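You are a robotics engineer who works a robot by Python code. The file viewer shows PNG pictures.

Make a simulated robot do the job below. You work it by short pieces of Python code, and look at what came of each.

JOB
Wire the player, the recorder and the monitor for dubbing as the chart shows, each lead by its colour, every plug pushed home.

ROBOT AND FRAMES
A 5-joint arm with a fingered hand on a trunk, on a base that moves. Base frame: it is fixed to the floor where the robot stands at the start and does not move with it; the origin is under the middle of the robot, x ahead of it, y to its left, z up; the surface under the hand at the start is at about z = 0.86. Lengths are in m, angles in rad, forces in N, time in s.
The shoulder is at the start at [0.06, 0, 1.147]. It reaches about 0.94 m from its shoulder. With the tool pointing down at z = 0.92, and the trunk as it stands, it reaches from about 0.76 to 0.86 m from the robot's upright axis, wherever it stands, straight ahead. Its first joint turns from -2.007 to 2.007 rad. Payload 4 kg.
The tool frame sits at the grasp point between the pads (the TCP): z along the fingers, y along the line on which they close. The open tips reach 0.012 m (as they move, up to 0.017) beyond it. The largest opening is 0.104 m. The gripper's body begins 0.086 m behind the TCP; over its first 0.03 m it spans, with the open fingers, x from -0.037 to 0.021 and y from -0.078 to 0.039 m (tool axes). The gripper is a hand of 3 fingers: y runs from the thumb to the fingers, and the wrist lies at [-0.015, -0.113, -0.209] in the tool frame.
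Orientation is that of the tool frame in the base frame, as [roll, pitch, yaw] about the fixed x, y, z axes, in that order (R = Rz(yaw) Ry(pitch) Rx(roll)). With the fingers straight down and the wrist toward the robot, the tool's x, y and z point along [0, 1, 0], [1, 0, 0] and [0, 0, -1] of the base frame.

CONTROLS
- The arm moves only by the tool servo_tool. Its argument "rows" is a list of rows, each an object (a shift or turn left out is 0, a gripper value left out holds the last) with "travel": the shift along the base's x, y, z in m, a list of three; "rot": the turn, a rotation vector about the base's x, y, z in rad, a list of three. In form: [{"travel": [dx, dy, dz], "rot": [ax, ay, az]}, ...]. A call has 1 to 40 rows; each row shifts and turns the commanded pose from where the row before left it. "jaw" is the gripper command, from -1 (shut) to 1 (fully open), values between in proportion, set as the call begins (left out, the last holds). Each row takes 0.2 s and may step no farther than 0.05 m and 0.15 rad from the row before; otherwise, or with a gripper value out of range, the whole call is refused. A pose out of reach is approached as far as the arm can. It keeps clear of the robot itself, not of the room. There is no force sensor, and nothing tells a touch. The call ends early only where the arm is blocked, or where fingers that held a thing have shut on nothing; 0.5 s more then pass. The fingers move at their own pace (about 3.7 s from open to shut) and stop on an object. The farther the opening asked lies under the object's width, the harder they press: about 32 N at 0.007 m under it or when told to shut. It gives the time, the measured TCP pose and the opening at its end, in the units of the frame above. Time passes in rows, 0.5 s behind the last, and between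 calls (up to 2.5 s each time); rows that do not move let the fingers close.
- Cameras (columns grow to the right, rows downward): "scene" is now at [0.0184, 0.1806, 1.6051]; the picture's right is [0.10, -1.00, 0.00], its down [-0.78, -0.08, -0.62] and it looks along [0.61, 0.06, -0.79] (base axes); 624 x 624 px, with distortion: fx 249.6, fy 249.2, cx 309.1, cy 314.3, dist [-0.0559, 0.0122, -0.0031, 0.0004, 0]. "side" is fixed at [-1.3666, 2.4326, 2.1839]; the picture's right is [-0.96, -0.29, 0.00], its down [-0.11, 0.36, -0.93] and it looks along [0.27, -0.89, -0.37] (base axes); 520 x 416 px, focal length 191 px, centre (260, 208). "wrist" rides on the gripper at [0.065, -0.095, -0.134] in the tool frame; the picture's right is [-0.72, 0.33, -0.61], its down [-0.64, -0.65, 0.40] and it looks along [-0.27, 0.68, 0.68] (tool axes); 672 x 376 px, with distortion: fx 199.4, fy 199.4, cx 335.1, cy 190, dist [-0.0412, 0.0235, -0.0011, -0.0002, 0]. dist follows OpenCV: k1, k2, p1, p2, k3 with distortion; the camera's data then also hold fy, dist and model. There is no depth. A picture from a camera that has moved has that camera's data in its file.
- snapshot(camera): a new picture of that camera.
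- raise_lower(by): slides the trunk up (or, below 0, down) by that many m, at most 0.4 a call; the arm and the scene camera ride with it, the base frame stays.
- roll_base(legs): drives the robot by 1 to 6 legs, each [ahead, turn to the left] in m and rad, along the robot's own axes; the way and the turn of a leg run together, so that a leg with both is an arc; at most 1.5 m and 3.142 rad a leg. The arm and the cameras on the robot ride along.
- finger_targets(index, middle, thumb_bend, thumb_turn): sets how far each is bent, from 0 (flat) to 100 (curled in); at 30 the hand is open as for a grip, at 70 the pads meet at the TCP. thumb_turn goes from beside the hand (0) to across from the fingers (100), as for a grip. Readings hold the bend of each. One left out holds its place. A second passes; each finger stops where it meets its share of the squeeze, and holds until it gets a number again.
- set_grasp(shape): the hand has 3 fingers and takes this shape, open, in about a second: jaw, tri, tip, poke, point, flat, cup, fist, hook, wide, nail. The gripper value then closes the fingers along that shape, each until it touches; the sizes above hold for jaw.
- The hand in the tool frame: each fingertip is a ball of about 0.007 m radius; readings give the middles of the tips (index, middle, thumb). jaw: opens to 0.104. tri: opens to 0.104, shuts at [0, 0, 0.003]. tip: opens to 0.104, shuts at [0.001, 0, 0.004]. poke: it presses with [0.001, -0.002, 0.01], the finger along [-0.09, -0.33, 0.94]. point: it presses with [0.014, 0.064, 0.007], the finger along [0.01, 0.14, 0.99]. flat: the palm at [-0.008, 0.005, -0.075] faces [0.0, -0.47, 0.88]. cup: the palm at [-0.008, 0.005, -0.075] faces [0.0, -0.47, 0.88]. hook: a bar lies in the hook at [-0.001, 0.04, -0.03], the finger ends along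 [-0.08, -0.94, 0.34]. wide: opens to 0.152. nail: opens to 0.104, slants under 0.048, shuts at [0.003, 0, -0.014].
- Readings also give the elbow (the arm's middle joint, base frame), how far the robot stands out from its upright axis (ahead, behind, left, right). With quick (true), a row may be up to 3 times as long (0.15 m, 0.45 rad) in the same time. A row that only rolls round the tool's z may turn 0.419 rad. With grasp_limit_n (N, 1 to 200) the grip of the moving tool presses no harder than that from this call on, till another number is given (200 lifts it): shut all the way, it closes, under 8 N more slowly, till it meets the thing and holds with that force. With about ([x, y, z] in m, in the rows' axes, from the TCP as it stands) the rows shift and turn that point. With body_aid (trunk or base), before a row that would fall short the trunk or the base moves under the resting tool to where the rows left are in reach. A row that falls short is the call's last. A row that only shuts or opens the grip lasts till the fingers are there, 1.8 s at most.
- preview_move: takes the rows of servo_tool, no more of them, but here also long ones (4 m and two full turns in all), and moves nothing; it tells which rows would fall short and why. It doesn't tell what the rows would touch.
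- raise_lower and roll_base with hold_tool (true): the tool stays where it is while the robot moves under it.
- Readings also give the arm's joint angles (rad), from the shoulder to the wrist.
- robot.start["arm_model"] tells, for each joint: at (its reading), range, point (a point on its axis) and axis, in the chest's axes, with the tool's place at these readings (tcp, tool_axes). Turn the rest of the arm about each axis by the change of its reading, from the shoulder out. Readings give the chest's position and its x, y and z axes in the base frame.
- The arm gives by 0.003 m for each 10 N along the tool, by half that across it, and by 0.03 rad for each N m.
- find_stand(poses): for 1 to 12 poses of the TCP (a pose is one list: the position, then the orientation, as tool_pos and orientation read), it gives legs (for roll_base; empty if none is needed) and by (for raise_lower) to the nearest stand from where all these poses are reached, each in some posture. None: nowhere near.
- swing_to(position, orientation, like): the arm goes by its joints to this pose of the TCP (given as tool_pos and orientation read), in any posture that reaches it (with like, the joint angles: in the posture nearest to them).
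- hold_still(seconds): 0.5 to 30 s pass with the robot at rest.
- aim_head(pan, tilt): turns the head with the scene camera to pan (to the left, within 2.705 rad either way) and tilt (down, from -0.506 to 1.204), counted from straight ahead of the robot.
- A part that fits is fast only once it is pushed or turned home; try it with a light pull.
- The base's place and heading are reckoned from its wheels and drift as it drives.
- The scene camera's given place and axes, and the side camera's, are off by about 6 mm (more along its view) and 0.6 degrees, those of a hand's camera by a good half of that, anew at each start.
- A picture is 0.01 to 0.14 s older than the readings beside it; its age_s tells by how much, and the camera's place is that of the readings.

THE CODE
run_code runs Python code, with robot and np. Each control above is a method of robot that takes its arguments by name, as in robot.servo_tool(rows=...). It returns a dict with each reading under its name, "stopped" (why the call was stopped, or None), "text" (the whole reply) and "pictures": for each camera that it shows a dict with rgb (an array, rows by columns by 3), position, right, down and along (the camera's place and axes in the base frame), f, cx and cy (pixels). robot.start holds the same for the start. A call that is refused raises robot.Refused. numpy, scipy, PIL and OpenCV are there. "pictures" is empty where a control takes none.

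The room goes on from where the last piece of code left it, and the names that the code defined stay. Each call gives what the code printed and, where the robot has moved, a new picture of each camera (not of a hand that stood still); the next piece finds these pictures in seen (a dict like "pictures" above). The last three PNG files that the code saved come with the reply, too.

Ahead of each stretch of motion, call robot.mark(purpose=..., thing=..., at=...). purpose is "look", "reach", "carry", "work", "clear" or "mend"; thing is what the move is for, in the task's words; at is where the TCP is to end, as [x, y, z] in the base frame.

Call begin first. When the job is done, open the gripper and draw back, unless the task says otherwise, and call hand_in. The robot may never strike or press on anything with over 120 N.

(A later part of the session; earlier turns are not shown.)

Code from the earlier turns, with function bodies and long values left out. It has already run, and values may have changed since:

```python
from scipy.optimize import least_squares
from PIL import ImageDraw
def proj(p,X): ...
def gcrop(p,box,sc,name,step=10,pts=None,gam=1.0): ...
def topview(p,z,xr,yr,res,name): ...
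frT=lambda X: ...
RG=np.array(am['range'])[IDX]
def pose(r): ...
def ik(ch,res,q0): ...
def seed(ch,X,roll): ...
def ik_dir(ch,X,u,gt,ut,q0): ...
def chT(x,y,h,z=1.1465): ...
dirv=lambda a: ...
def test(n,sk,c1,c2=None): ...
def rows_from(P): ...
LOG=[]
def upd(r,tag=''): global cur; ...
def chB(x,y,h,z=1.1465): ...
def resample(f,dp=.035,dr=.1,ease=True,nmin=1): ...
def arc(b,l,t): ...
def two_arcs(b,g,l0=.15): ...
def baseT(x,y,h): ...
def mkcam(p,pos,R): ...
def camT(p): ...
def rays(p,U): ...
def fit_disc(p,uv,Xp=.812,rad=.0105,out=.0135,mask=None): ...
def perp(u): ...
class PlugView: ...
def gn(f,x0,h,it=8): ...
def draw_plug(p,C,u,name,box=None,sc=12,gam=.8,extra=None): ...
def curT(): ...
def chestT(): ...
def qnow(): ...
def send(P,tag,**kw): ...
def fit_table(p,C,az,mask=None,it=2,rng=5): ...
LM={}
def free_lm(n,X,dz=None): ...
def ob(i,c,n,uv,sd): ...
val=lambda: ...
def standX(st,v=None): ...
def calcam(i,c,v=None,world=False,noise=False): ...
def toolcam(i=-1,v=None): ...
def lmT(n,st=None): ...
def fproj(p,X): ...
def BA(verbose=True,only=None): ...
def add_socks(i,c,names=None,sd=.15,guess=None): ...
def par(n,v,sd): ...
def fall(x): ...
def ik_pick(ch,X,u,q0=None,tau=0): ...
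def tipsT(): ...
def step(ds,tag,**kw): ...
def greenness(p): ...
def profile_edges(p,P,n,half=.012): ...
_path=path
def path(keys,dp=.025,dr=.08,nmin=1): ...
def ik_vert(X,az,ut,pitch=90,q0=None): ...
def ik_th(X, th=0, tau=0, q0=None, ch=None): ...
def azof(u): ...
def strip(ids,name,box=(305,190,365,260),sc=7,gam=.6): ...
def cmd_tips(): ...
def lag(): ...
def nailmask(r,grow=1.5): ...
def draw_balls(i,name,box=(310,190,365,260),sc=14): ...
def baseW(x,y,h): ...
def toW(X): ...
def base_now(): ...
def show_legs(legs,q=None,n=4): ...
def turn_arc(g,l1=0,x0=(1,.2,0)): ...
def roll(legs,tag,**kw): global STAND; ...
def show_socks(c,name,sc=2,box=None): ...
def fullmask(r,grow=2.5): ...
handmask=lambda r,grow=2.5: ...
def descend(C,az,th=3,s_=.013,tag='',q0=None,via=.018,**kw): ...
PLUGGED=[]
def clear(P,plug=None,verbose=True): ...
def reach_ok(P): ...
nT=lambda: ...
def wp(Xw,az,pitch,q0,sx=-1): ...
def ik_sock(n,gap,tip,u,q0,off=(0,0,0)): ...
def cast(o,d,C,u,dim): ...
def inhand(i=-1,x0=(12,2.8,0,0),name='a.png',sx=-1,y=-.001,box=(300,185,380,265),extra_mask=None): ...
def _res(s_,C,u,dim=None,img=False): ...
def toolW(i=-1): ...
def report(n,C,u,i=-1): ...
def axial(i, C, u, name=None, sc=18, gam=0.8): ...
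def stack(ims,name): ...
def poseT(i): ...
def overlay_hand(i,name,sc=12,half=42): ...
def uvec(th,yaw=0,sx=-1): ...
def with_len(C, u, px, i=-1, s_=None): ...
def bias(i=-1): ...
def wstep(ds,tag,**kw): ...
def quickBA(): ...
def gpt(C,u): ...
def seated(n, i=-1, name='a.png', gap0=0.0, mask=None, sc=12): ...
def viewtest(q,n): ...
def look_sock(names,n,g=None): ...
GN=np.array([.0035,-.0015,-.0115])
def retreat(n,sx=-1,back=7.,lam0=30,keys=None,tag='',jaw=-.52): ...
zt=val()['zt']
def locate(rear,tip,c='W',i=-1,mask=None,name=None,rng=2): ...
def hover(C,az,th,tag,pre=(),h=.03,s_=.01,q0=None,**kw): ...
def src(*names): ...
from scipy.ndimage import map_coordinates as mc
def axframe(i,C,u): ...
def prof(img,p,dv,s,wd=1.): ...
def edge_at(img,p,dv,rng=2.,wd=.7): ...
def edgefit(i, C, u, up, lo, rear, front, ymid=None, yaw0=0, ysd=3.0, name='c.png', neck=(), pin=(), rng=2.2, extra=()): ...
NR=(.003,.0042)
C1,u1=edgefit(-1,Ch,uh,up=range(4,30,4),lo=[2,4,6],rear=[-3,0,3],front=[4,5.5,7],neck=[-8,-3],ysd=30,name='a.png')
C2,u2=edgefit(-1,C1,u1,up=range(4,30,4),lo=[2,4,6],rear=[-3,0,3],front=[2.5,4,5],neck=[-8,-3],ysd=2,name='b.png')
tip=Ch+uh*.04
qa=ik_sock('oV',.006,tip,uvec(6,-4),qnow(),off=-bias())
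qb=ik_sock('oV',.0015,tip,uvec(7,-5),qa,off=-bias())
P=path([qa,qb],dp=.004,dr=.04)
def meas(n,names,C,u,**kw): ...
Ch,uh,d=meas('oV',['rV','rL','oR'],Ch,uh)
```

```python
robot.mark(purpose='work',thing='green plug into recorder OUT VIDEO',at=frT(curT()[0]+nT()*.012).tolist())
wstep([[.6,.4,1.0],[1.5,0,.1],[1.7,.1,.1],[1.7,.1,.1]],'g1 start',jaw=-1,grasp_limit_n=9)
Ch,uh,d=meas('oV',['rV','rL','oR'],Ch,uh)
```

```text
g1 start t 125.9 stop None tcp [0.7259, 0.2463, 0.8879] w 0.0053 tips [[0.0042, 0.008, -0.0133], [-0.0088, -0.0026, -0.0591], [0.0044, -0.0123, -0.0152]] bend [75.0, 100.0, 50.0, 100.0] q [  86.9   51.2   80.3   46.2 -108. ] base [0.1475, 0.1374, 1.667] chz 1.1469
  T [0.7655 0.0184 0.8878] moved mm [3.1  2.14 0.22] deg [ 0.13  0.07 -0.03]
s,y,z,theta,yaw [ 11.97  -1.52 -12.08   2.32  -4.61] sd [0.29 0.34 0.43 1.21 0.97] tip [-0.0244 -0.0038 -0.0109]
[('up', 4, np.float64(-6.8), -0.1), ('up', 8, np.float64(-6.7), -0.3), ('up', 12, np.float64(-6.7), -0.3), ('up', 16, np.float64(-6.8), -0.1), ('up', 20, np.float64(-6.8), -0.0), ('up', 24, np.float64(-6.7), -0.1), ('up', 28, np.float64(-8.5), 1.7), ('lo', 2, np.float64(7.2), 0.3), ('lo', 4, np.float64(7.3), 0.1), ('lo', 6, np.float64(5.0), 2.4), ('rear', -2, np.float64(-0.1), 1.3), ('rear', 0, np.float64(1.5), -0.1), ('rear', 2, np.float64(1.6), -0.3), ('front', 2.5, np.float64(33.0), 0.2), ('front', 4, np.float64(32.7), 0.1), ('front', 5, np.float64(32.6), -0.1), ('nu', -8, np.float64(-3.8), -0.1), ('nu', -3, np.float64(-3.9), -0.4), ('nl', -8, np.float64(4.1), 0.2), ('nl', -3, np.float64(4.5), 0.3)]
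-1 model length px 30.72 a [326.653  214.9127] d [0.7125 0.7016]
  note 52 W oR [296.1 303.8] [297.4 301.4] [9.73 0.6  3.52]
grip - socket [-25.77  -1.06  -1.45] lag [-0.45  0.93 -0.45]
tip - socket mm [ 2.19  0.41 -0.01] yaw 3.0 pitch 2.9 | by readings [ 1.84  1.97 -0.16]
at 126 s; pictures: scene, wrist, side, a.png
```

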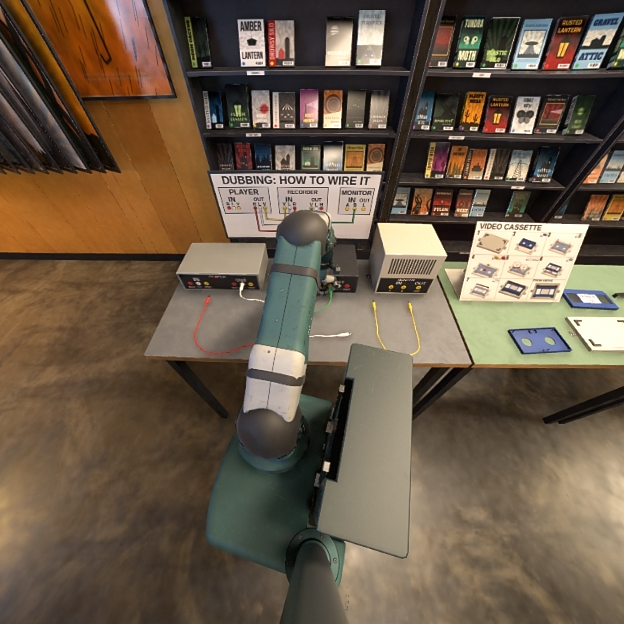

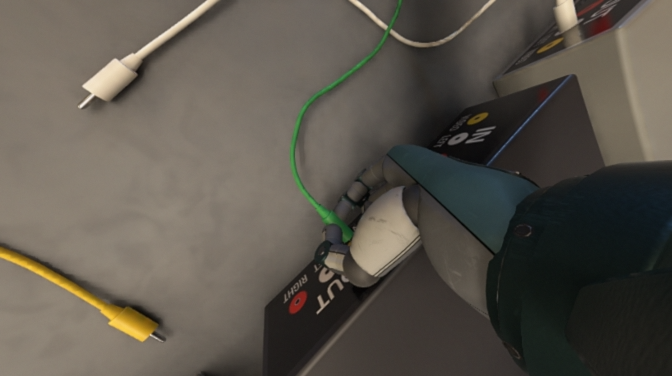

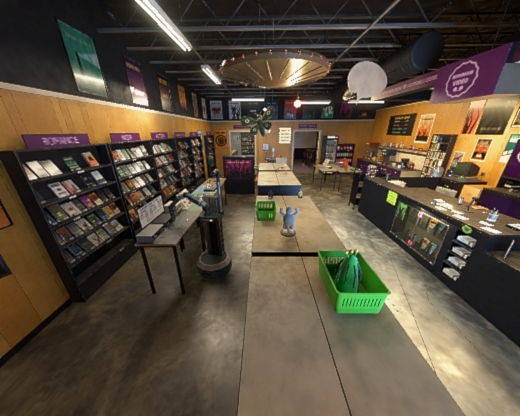

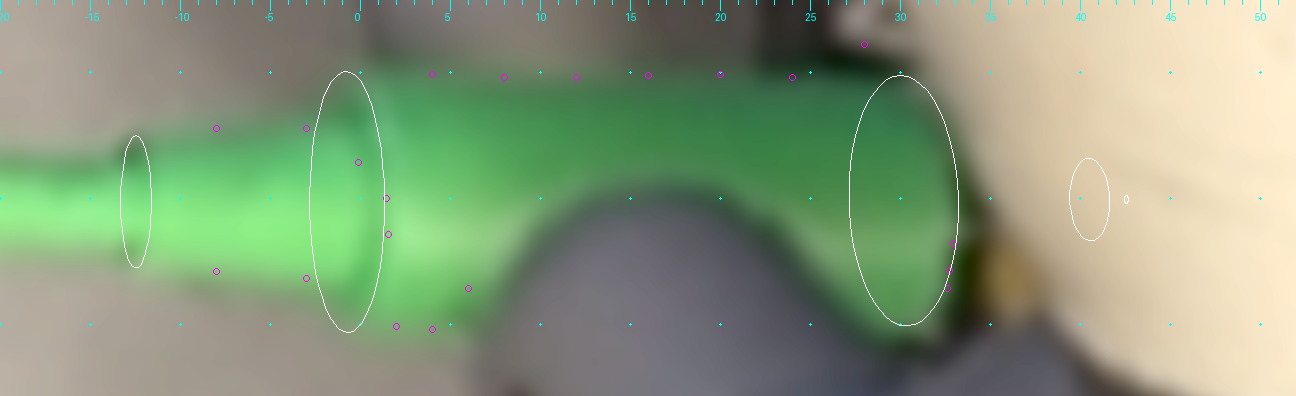

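```python
def axpush(n,g,keys,tag,sx=-1,dp=.002,dr=.05,b=None,side=(0,0,0),**kw):
    Q=[qnow()];b=bias() if b is None else b
    for gap,lam,yaw in keys:Q.append(ik_sock(n,gap*1e-3,g,uvec(lam,yaw,sx),Q[-1],off=-b+np.array(side)*1e-3))
    P=_path(Q[1:],dp,dr,g,1);print(np.degrees(Q[-1]).round(1),len(P));assert clear(P)>.0015 and reach_ok(P);return send(P,tag,**kw)
g=gpt(Ch,uh);b=(bias()*2+bias(-2))/3;print(b*1e3)
axpush('oV',g,[(24.5,12,-3),(22,18,-2),(18.5,22,-1)],'g1 push',b=b,jaw=-1,grasp_limit_n=10)
look_sock(['rV','rL','oR'],'oV',g);seated('oV',gap0=5);strip([-3,-2,-1],'b.png')
```

```text
[-0.0506 -1.2007 -0.0412]
[  86.5   44.9   94.5   23.6 -114.5] 9
clear {'rec': (3, 0, 13), 'table': (23, 8, 1)}
g1 push t 127.8 stop None tcp [0.7339, 0.2488, 0.8917] w 0.005 tips [[0.0039, 0.0095, -0.0124], [-0.0088, -0.0026, -0.0591], [0.0044, -0.0123, -0.0152]] bend [75.0, 100.0, 50.0, 100.0] q [  86.7   44.5   95.4   22.7 -114.9] base [0.1475, 0.1374, 1.667] chz 1.1469
  n 8 T [0.7741 0.0182 0.8917] err mm [-2.12 -1.16  0.33] deg [-0.1  -0.2   0.33]
grip - socket [-20.19  -0.89   0.41] lag [-2.4  -0.23 -0.88]
oV gap mm, side mm, tilt deg [ 6.15 -0.52  1.43] rms 3.4
at 128 s; pictures: scene, wrist, side, a.png, b.png
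```

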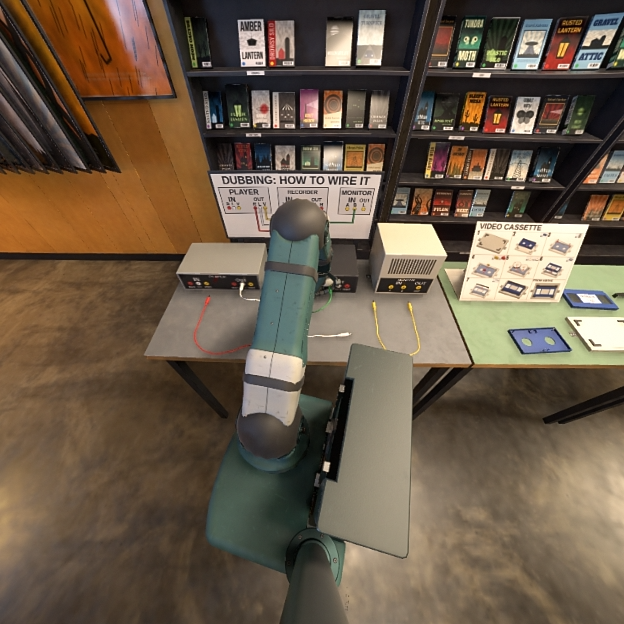

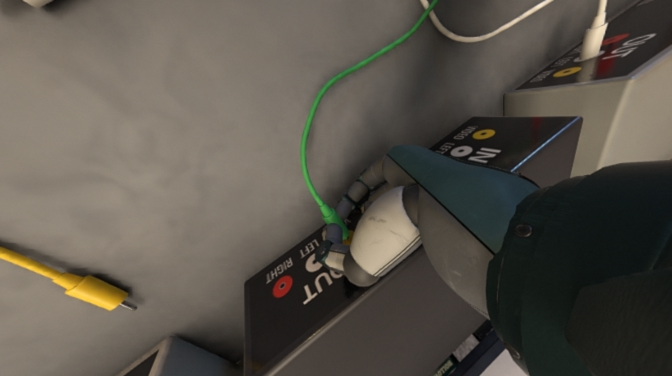

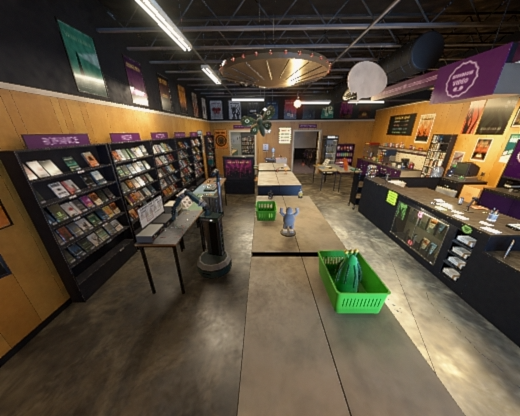

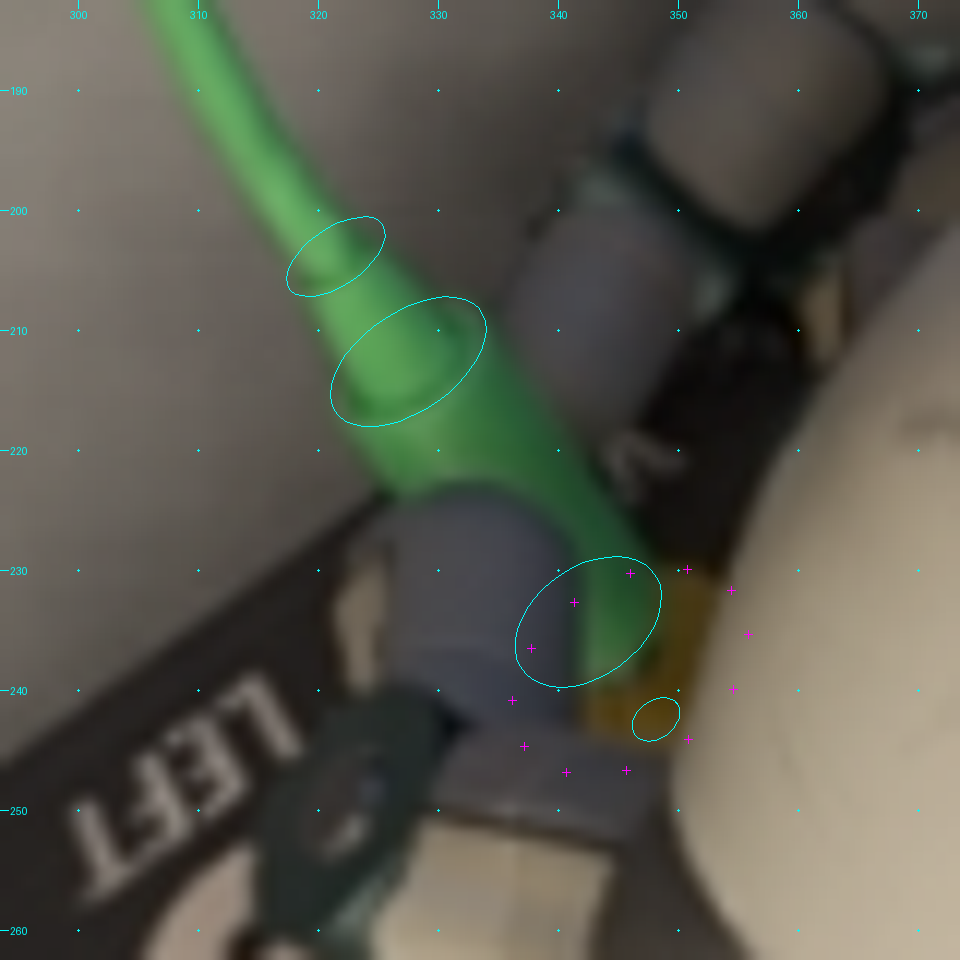

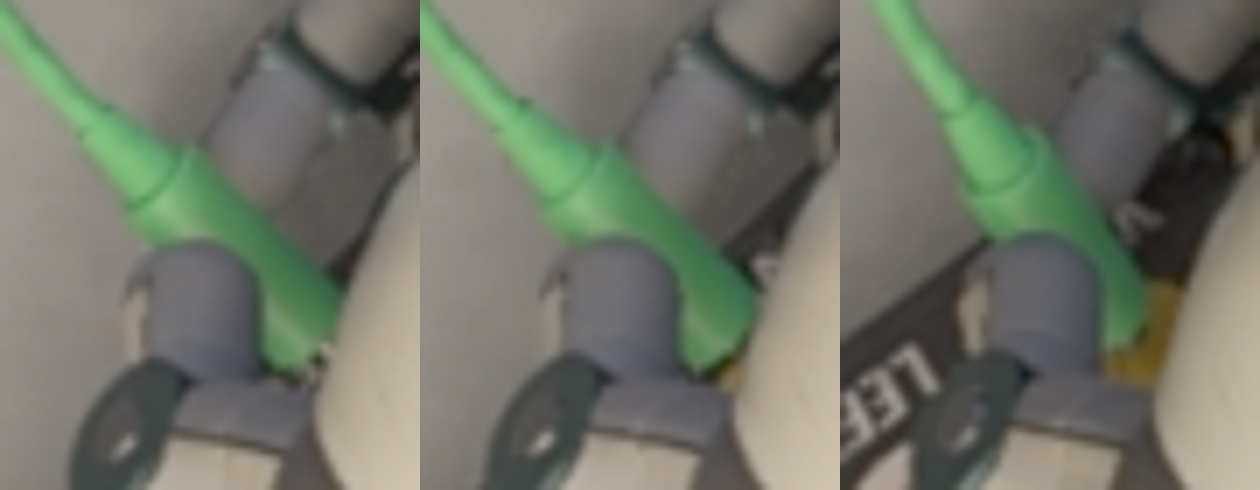

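```python
b=bias();wstep([[1.2,.3,-.2],[1.2,.2,-.2]],'g1 push2')
add=lambda:None
p,R=curT();gap=-((p+R@GN+b-lmT('oV'))@nT())*1e3;print(gap)
Q=[qnow()]
for gp,lam in((30,29),(40,36)):Q.append(ik_sock('oV',gp*1e-3,GN,uvec(lam,0),Q[-1],off=-b))
P=_path(Q[1:],.006,.07,GN,1);P=[P[0]]*2+P;print(np.degrees(Q[-1]),len(P));assert clear(P)>.002 and reach_ok(P)
send(P,'g1 back',jaw=-.72)
look_sock(['rV','rL','oR'],'oV',GN);seated('oV',gap0=5)
```

```text
g1 push2 t 128.7 stop None tcp [0.7352, 0.2495, 0.8908] w 0.0051 tips [[0.0039, 0.0095, -0.0124], [-0.0088, -0.0026, -0.0591], [0.0036, -0.0117, -0.0148]] bend [75.0, 100.0, 50.0, 100.0] q [  86.6   44.7   95.1   22.8 -114.9] base [0.1475, 0.1374, 1.667] chz 1.1469
  T [0.777  0.0187 0.8916] moved mm [ 2.92  0.47 -0.06] deg [-0.06 -0.02  0.08]
17.054520250117452
[  86.8421   39.697   110.0636    1.826  -124.8332] 8
clear {'rec': (3, 0, 5), 'table': (18, 7, 2)}
g1 back t 131.2 stop None tcp [0.7174, 0.2463, 0.8938] w 0.0153 tips [[0.0035, 0.0147, -0.0146], [-0.0083, -0.0039, -0.0477], [0.0029, -0.0145, -0.015]] bend [73.0, 93.0, 50.0, 100.0] q [  86.8   39.7  109.9    1.9 -124.5] base [0.1475, 0.1374, 1.667] chz 1.1469
  n 7 T [0.759  0.0199 0.895 ] err mm [3.   0.06 1.24] deg [ 0.21  0.16 -0.17]
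grip - socket [-37.82   0.68   1.15] lag [ 0.88 -0.41  1.28]
oV gap mm, side mm, tilt deg [5.76 1.91 1.02] rms 6.1
at 131 s; pictures: scene, wrist, side, a.png
```

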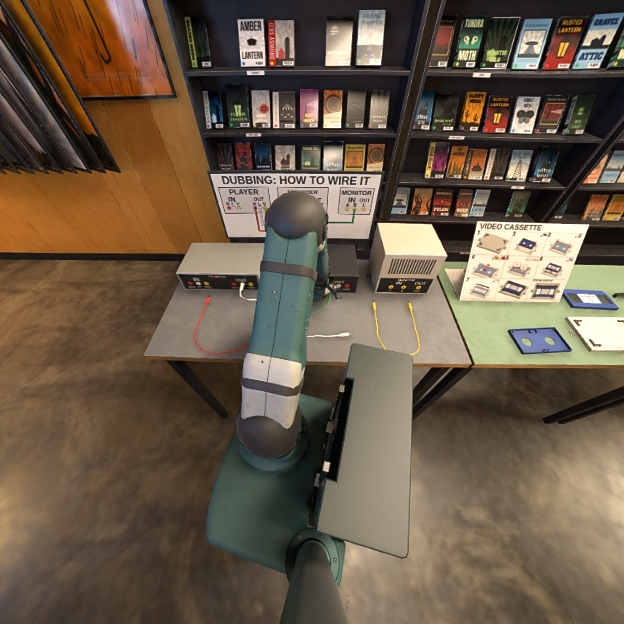

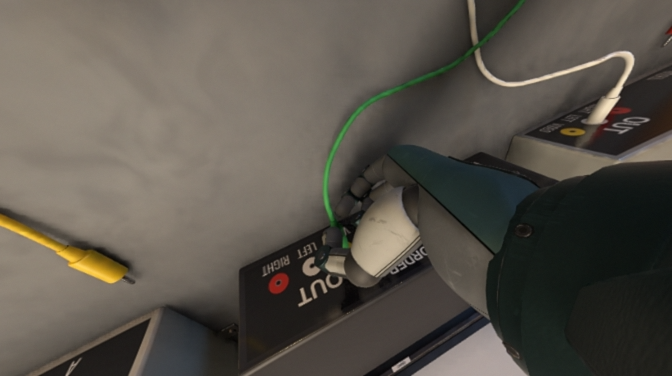

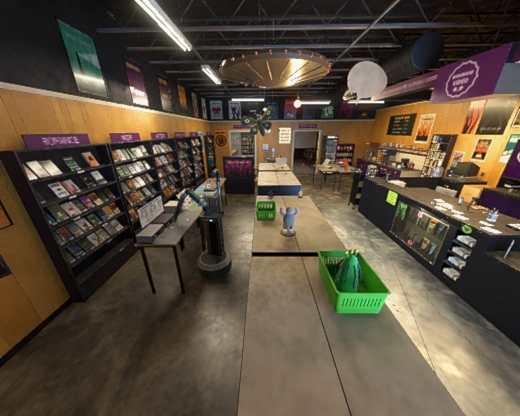

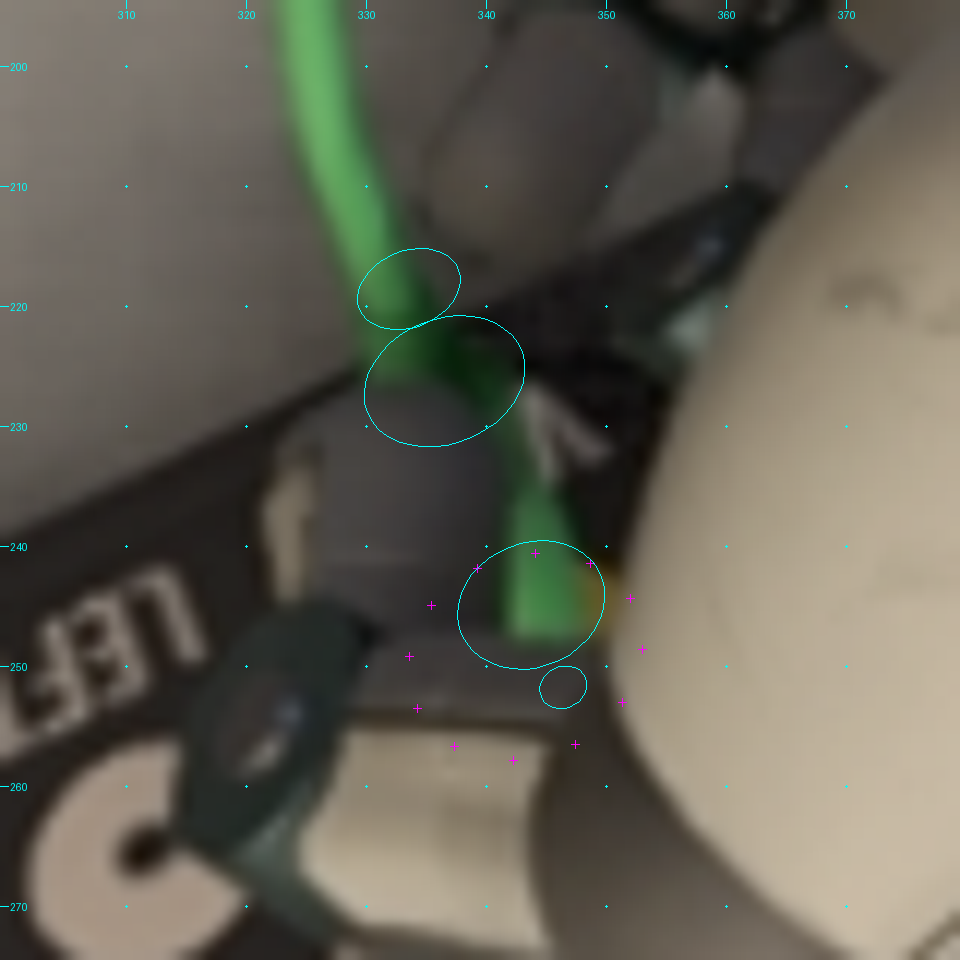

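```python
wstep([[-1.5,-.6,-.8],[0,0,0],[0,0,0]],'g1 neck',jaw=-1,grasp_limit_n=9)
look_sock(['oR'],'oV',GN)
wstep([[2,0,0],[2,0,0],[2,0,0],[1.5,0,0],[1.5,0,0],[1.5,0,0],[1.5,0,0]],'g1 press')
look_sock(['oR'],'oV',GN);strip([42,44,-2,-1],'b.png',sc=6)
```

```text
g1 neck t 132.3 stop None tcp [0.7164, 0.2453, 0.8942] w 0.005 tips [[0.0042, 0.0057, -0.0136], [-0.0083, -0.0039, -0.0477], [0.0019, -0.013, -0.0158]] bend [76.0, 94.0, 50.0, 100.0] q [  86.8   39.6  110.     1.9 -124.4] base [0.1475, 0.1374, 1.667] chz 1.1469
  T [0.7577 0.0201 0.8936] moved mm [-1.27  0.23 -1.41] deg [ 0.04  0.05 -0.04]
grip - socket [-38.65   0.31   0.13] lag [1.54 0.05 0.68]
g1 press t 134.1 stop None tcp [0.722, 0.2503, 0.8928] w 0.0037 tips [[0.0041, 0.006, -0.0157], [-0.0079, -0.0025, -0.0584], [0.0059, -0.0136, -0.0149]] bend [76.0, 100.0, 50.0, 100.0] q [  86.6   40.5  108.3    2.9 -124.1] base [0.1475, 0.1374, 1.667] chz 1.1468
  T [0.7629 0.0217 0.8934] moved mm [ 5.19  1.59 -0.13] deg [ 0.09 -0.07 -0.12]
grip - socket [-33.25   2.08   0.16] lag [-5.88  1.35  0.72]
at 134 s; pictures: scene, wrist, side, b.png
```

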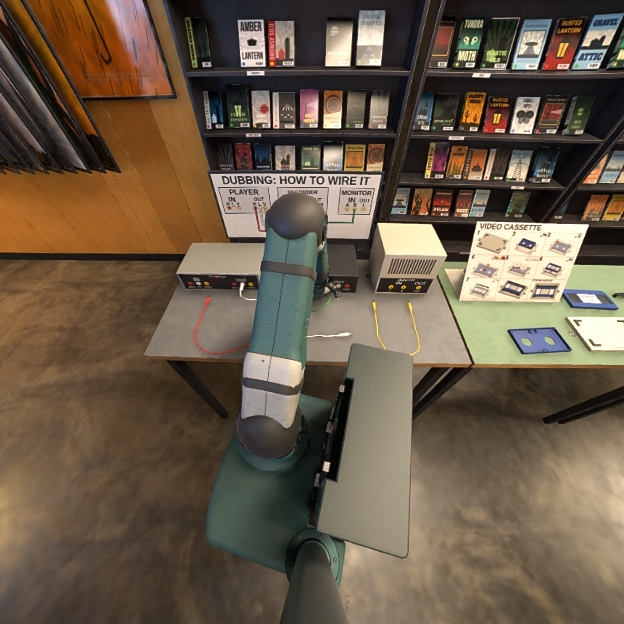

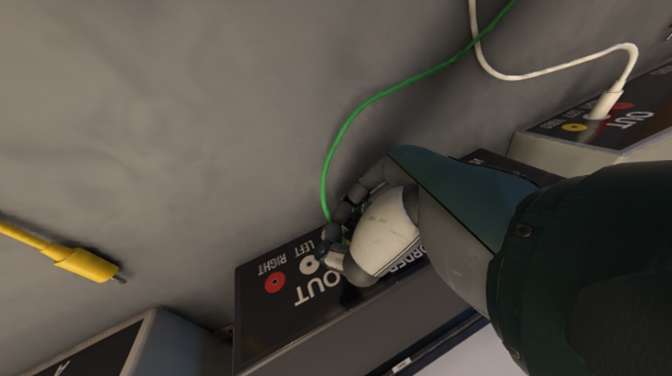

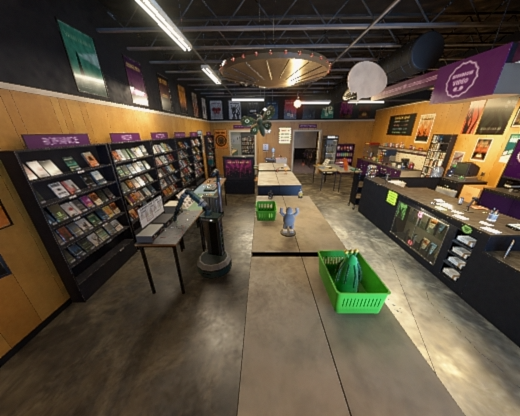

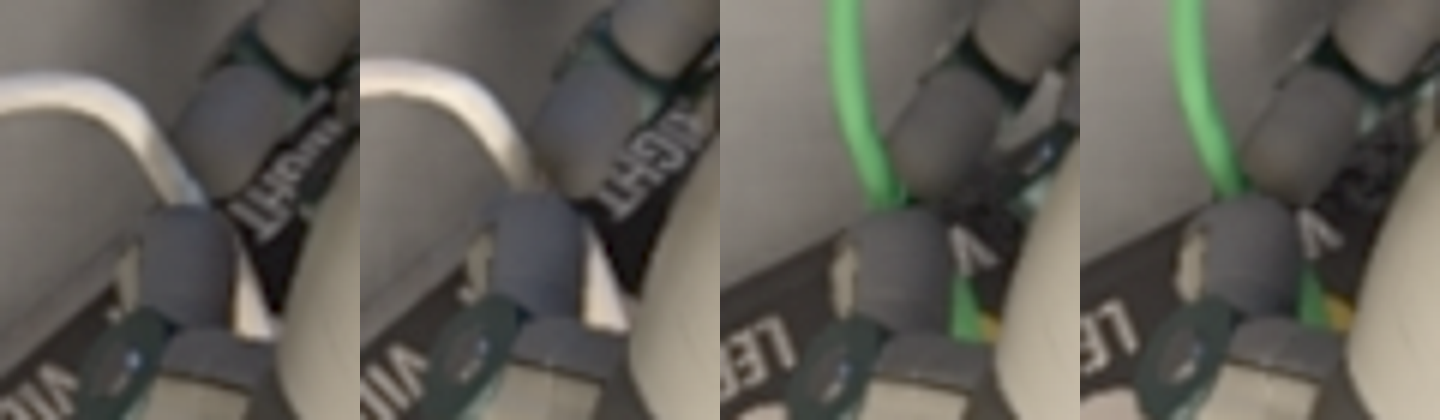

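```python
wstep([[1,-1,0],[1,-.6,0],[.7,0,0]],'g1 firm')
look_sock(['oR'],'oV',GN)
for i in (42,43,44,45,-3,-2,-1):
    p,R=toolW(i);ft=np.array(LOG[i]['r']['fingertips']);n='pL' if i>0 else 'oV';print(LOG[i]['tag'],((p+ft[[0,2]]@R.T-LM[n](val()))*1e3).round(1).tolist())
```

```text
g1 firm t 135.1 stop None tcp [0.7239, 0.2472, 0.8935] w 0.0042 tips [[0.0041, 0.006, -0.0157], [-0.0079, -0.0025, -0.0584], [0.0059, -0.0136, -0.0149]] bend [76.0, 100.0, 50.0, 100.0] q [  86.7   40.7  107.9    3.2 -124.2] base [0.1475, 0.1374, 1.667] chz 1.1472
  T [0.7653 0.0205 0.8959] moved mm [ 2.34 -1.19  2.42] deg [-0.05  0.16  0.03]
  note 58 W oR [273.6 278.5] [275.1 280.1] [9.6  0.49 3.55]
grip - socket [-31.93   1.05   1.22] lag [-6.36  1.79  3.17]
w1 neck2 [[-41.7, 7.9, -1.9], [-41.2, -8.1, 9.1]]
w1 wiggle [[-37.6, 7.9, -2.1], [-38.5, -8.1, 8.9]]
w1 firm [[-34.7, 8.2, -3.0], [-35.7, -7.7, 8.1]]
w1 firm2 [[-34.0, 8.9, -2.8], [-34.9, -7.0, 8.2]]
g1 neck [[-40.4, 6.1, -4.4], [-39.9, -4.1, 11.6]]
g1 press [[-36.2, 9.4, -3.4], [-37.2, -5.0, 10.1]]
g1 firm [[-34.9, 8.3, -2.3], [-35.8, -6.0, 11.1]]
at 135 s; pictures: scene, wrist, side
```

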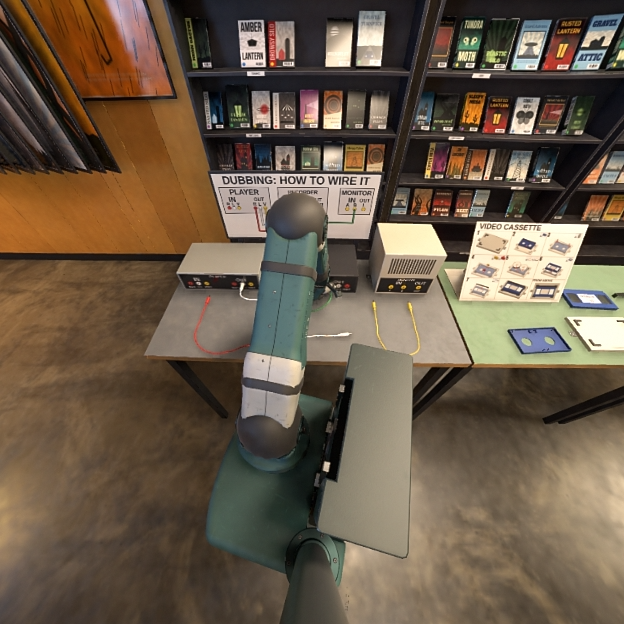

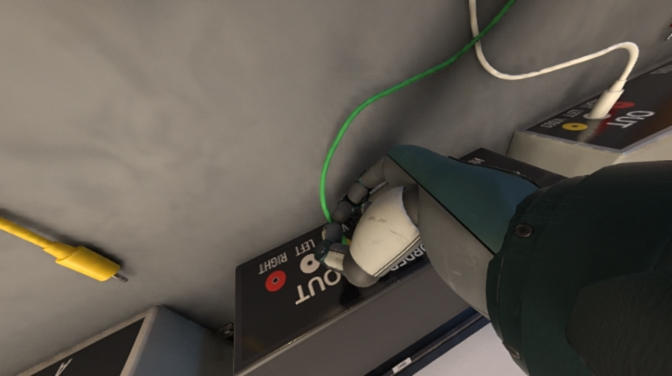

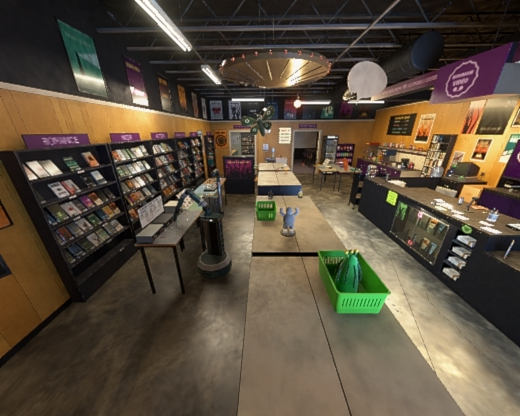

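```python
wstep([[.7,-.3,-.6],[.7,-.2,-.5]],'g1 firm2');look_sock(['oR'],'oV',GN)
robot.mark(purpose='clear',thing='green plug in recorder OUT VIDEO',at=frT(lmT([.80,.038,.97])).tolist())
retreat('oV',tag='g1 clear');show_socks('W','b.png')
```

```text
g1 firm2 t 135.8 stop None tcp [0.7241, 0.247, 0.8932] w 0.0046 tips [[0.0041, 0.006, -0.0157], [-0.0079, -0.0025, -0.0584], [0.0045, -0.0139, -0.0164]] bend [76.0, 100.0, 50.0, 100.0] q [  86.7   40.8  107.9    3.2 -124.3] base [0.1475, 0.1374, 1.667] chz 1.1473
  T [0.7654 0.0203 0.8955] moved mm [ 0.08 -0.23 -0.35] deg [-0.06 -0.03  0.05]
  note 59 W oR [273.7 278.6] [275.2 280.2] [9.61 0.48 3.58]
grip - socket [-31.84   0.83   0.87] lag [-7.22  2.54  4.5 ]
clear {'rec': (11, 9, 5), 'table': (20, 0, 2)}
g1 clear t 138.9 stop None tcp [0.7283, 0.2714, 0.9665] w 0.0259 tips [[0.0016, 0.0199, -0.0139], [-0.0078, -0.0028, -0.0477], [0.0033, -0.0212, -0.0164]] bend [71.0, 93.0, 50.0, 100.0] q [ 84.6  48.6  70.9  61.8 -96.5] base [0.1475, 0.1374, 1.667] chz 1.1468
  n 13 T [0.7778 0.0394 0.9671] err mm [ 1.95 -3.77 -2.2 ] deg [ 0.1  -0.18  0.08]
W {'pR': [473.2, 23.1], 'pL': [461.2, 38.7], 'pV': [449.2, 54.5], 'rV': [397.5, 121.7], 'rL': [383.3, 140.3], 'rR': [368.5, 159.8], 'oV': [314.2, 230.6], 'oL': [296.7, 253.3], 'oR': [278.7, 276.7]}
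at 139 s; pictures: scene, wrist, side, b.png
```

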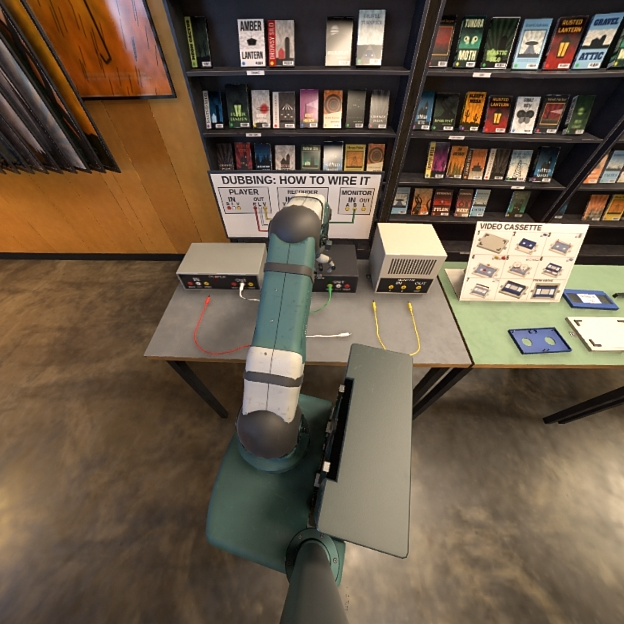

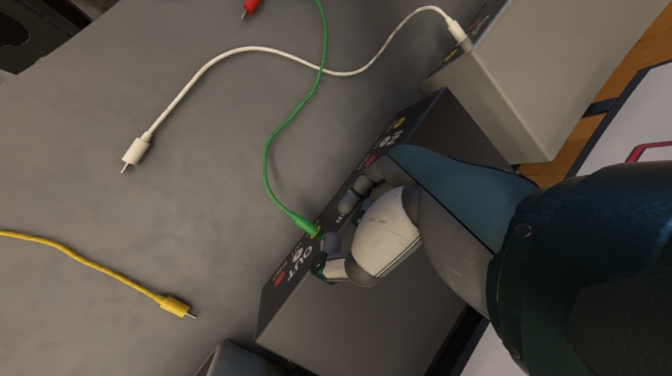

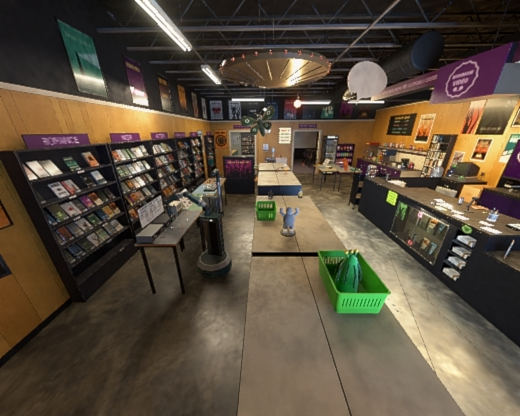

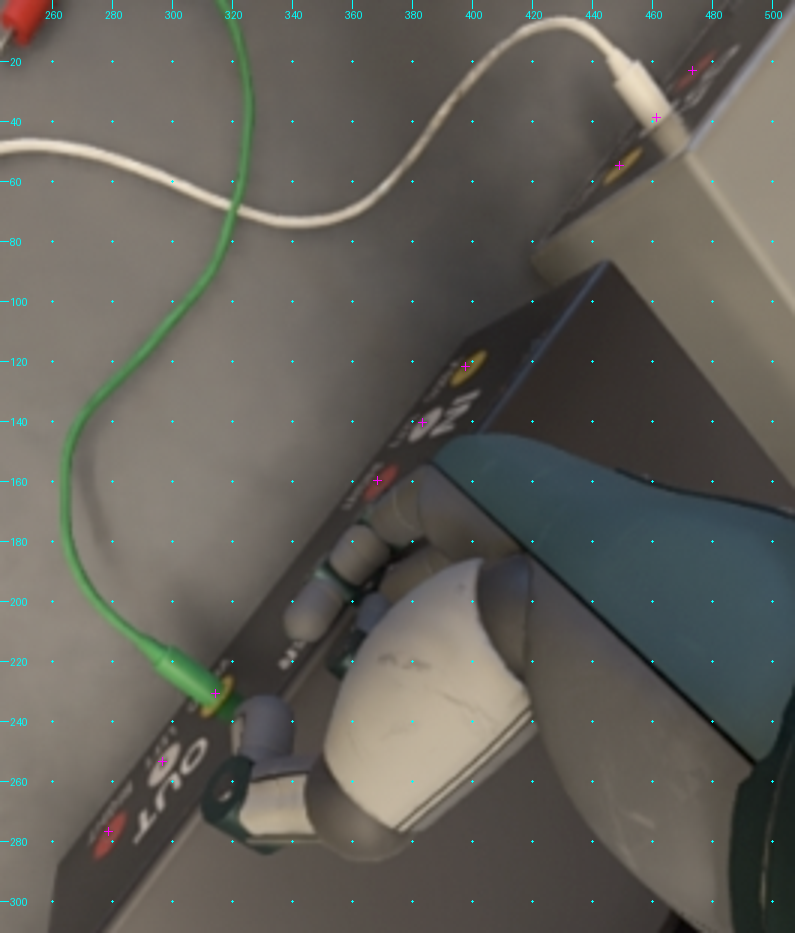

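```python
PLUGGED.append('oV')
add_socks(-1,'W',['rV','rL','oL','oR'],.2);BA(0);seated('oV')
topview(calcam(-1,'W',None,True,True),zt+.003,(.47,.85),(-.35,.55),.0007,'b.png')
topview(calcam(-2,'S',None,True,True),zt+.003,(.47,.85),(-.45,.6),.0008,'c.png')
```

```text
oV gap mm, side mm, tilt deg [-0.73 -0.74 -0.9 ] rms 5.5
at 139 s; pictures: a.png, b.png, c.png
```

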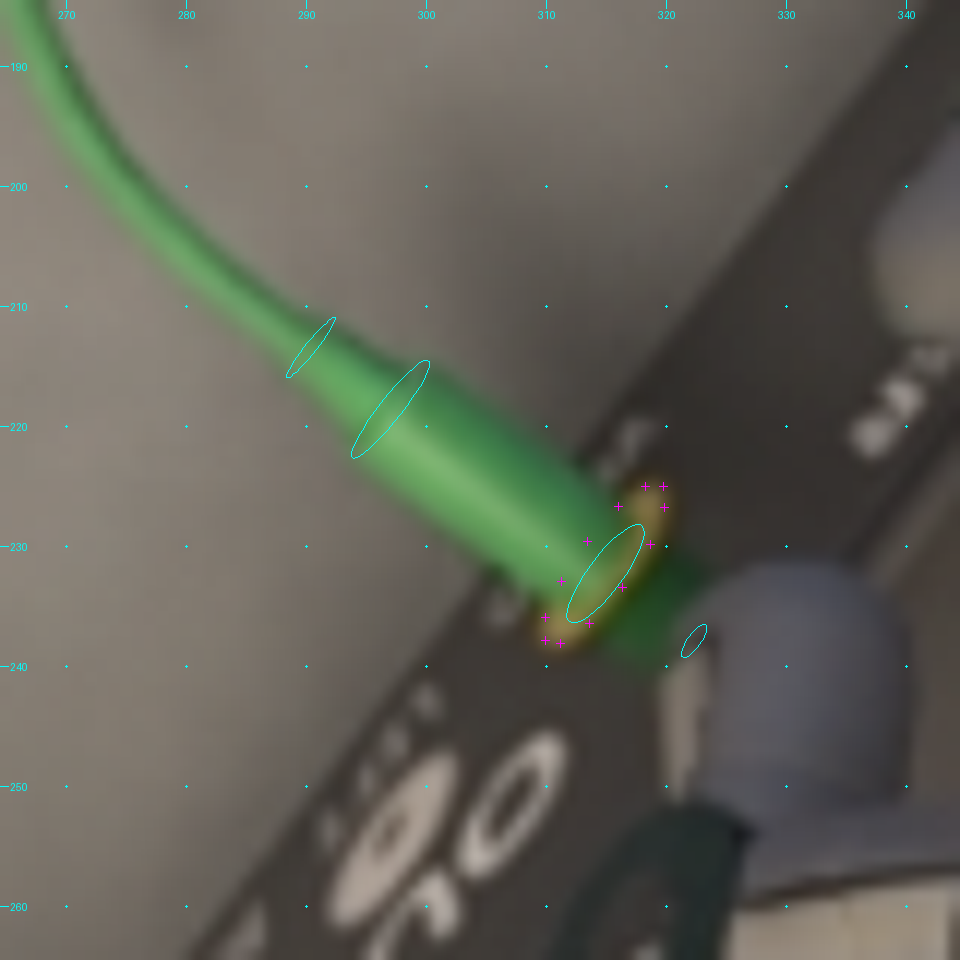

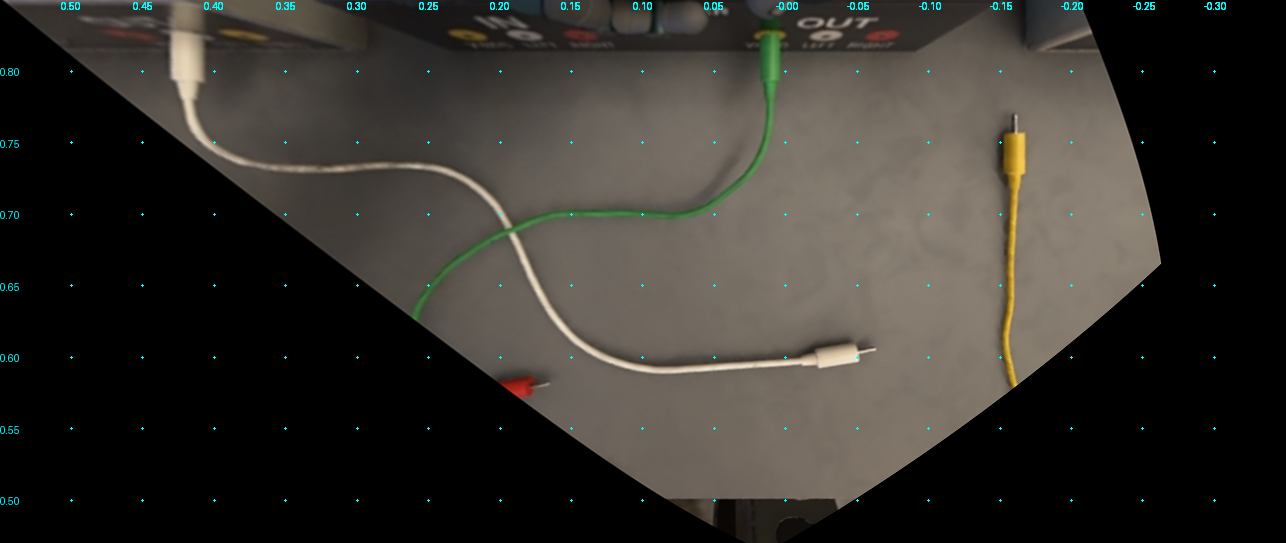

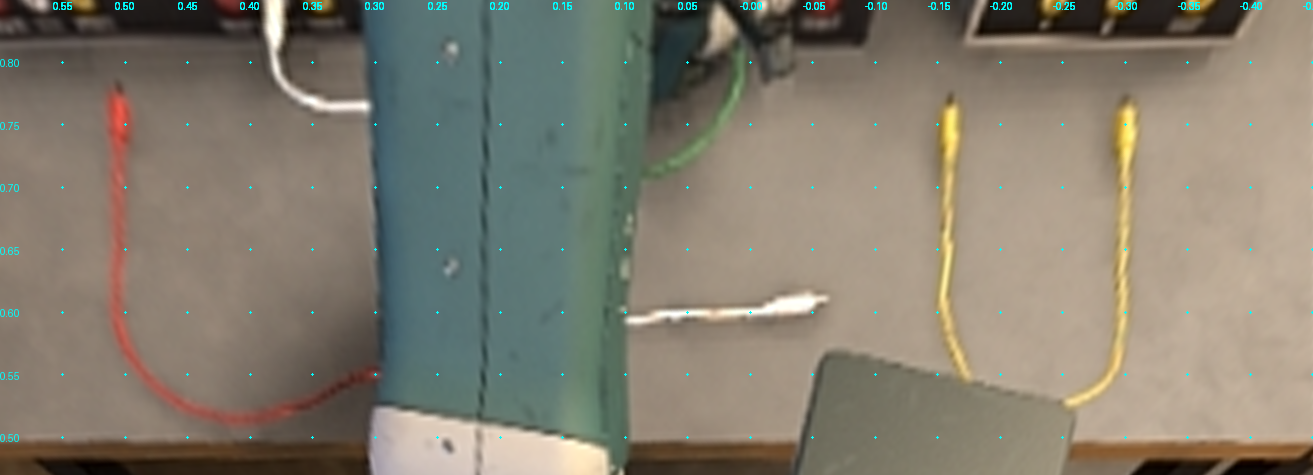

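```python
r=LOG[-1]['r'];print(r['stands out'],r['chest position'],r['robot x, y, heading'],r['trunk travel left (down, up)'],np.degrees(RG).round(0).tolist())
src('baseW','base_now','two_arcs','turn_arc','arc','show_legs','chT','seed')
print(base_now())
gcrop(seen['side'],(125,160,245,300),7,'a.png',gam=.6)
c=calcam(-1,'S',None,True,True)
topview(c,1.06,(-.1,.6),(-.3,.5),.001,'b.png')
```

```text
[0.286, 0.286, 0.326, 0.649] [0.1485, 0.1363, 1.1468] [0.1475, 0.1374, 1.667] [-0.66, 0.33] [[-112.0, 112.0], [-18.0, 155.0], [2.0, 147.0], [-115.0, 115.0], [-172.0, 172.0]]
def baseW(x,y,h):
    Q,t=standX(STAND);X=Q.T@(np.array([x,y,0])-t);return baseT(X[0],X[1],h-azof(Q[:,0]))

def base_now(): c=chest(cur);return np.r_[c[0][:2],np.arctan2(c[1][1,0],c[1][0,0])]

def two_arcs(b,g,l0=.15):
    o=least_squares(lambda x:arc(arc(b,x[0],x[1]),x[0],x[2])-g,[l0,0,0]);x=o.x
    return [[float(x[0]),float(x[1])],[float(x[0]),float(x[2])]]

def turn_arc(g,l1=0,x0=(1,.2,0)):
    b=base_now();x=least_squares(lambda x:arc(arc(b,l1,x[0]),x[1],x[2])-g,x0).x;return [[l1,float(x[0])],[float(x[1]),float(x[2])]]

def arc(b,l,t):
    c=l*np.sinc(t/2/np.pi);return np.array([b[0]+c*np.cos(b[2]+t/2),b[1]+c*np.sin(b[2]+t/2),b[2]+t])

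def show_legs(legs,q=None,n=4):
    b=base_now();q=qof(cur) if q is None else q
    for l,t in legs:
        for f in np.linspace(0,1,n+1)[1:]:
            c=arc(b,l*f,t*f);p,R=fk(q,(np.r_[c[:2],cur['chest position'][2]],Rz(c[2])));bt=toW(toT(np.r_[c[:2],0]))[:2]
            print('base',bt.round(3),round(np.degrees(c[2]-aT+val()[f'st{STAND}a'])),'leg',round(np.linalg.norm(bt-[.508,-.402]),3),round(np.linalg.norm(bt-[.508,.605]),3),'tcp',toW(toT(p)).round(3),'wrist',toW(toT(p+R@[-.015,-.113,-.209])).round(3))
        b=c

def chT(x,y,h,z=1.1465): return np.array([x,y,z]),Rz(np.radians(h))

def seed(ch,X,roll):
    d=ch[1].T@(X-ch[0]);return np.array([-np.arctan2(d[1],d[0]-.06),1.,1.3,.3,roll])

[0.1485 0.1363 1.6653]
at 139 s; pictures: a.png, b.png
```

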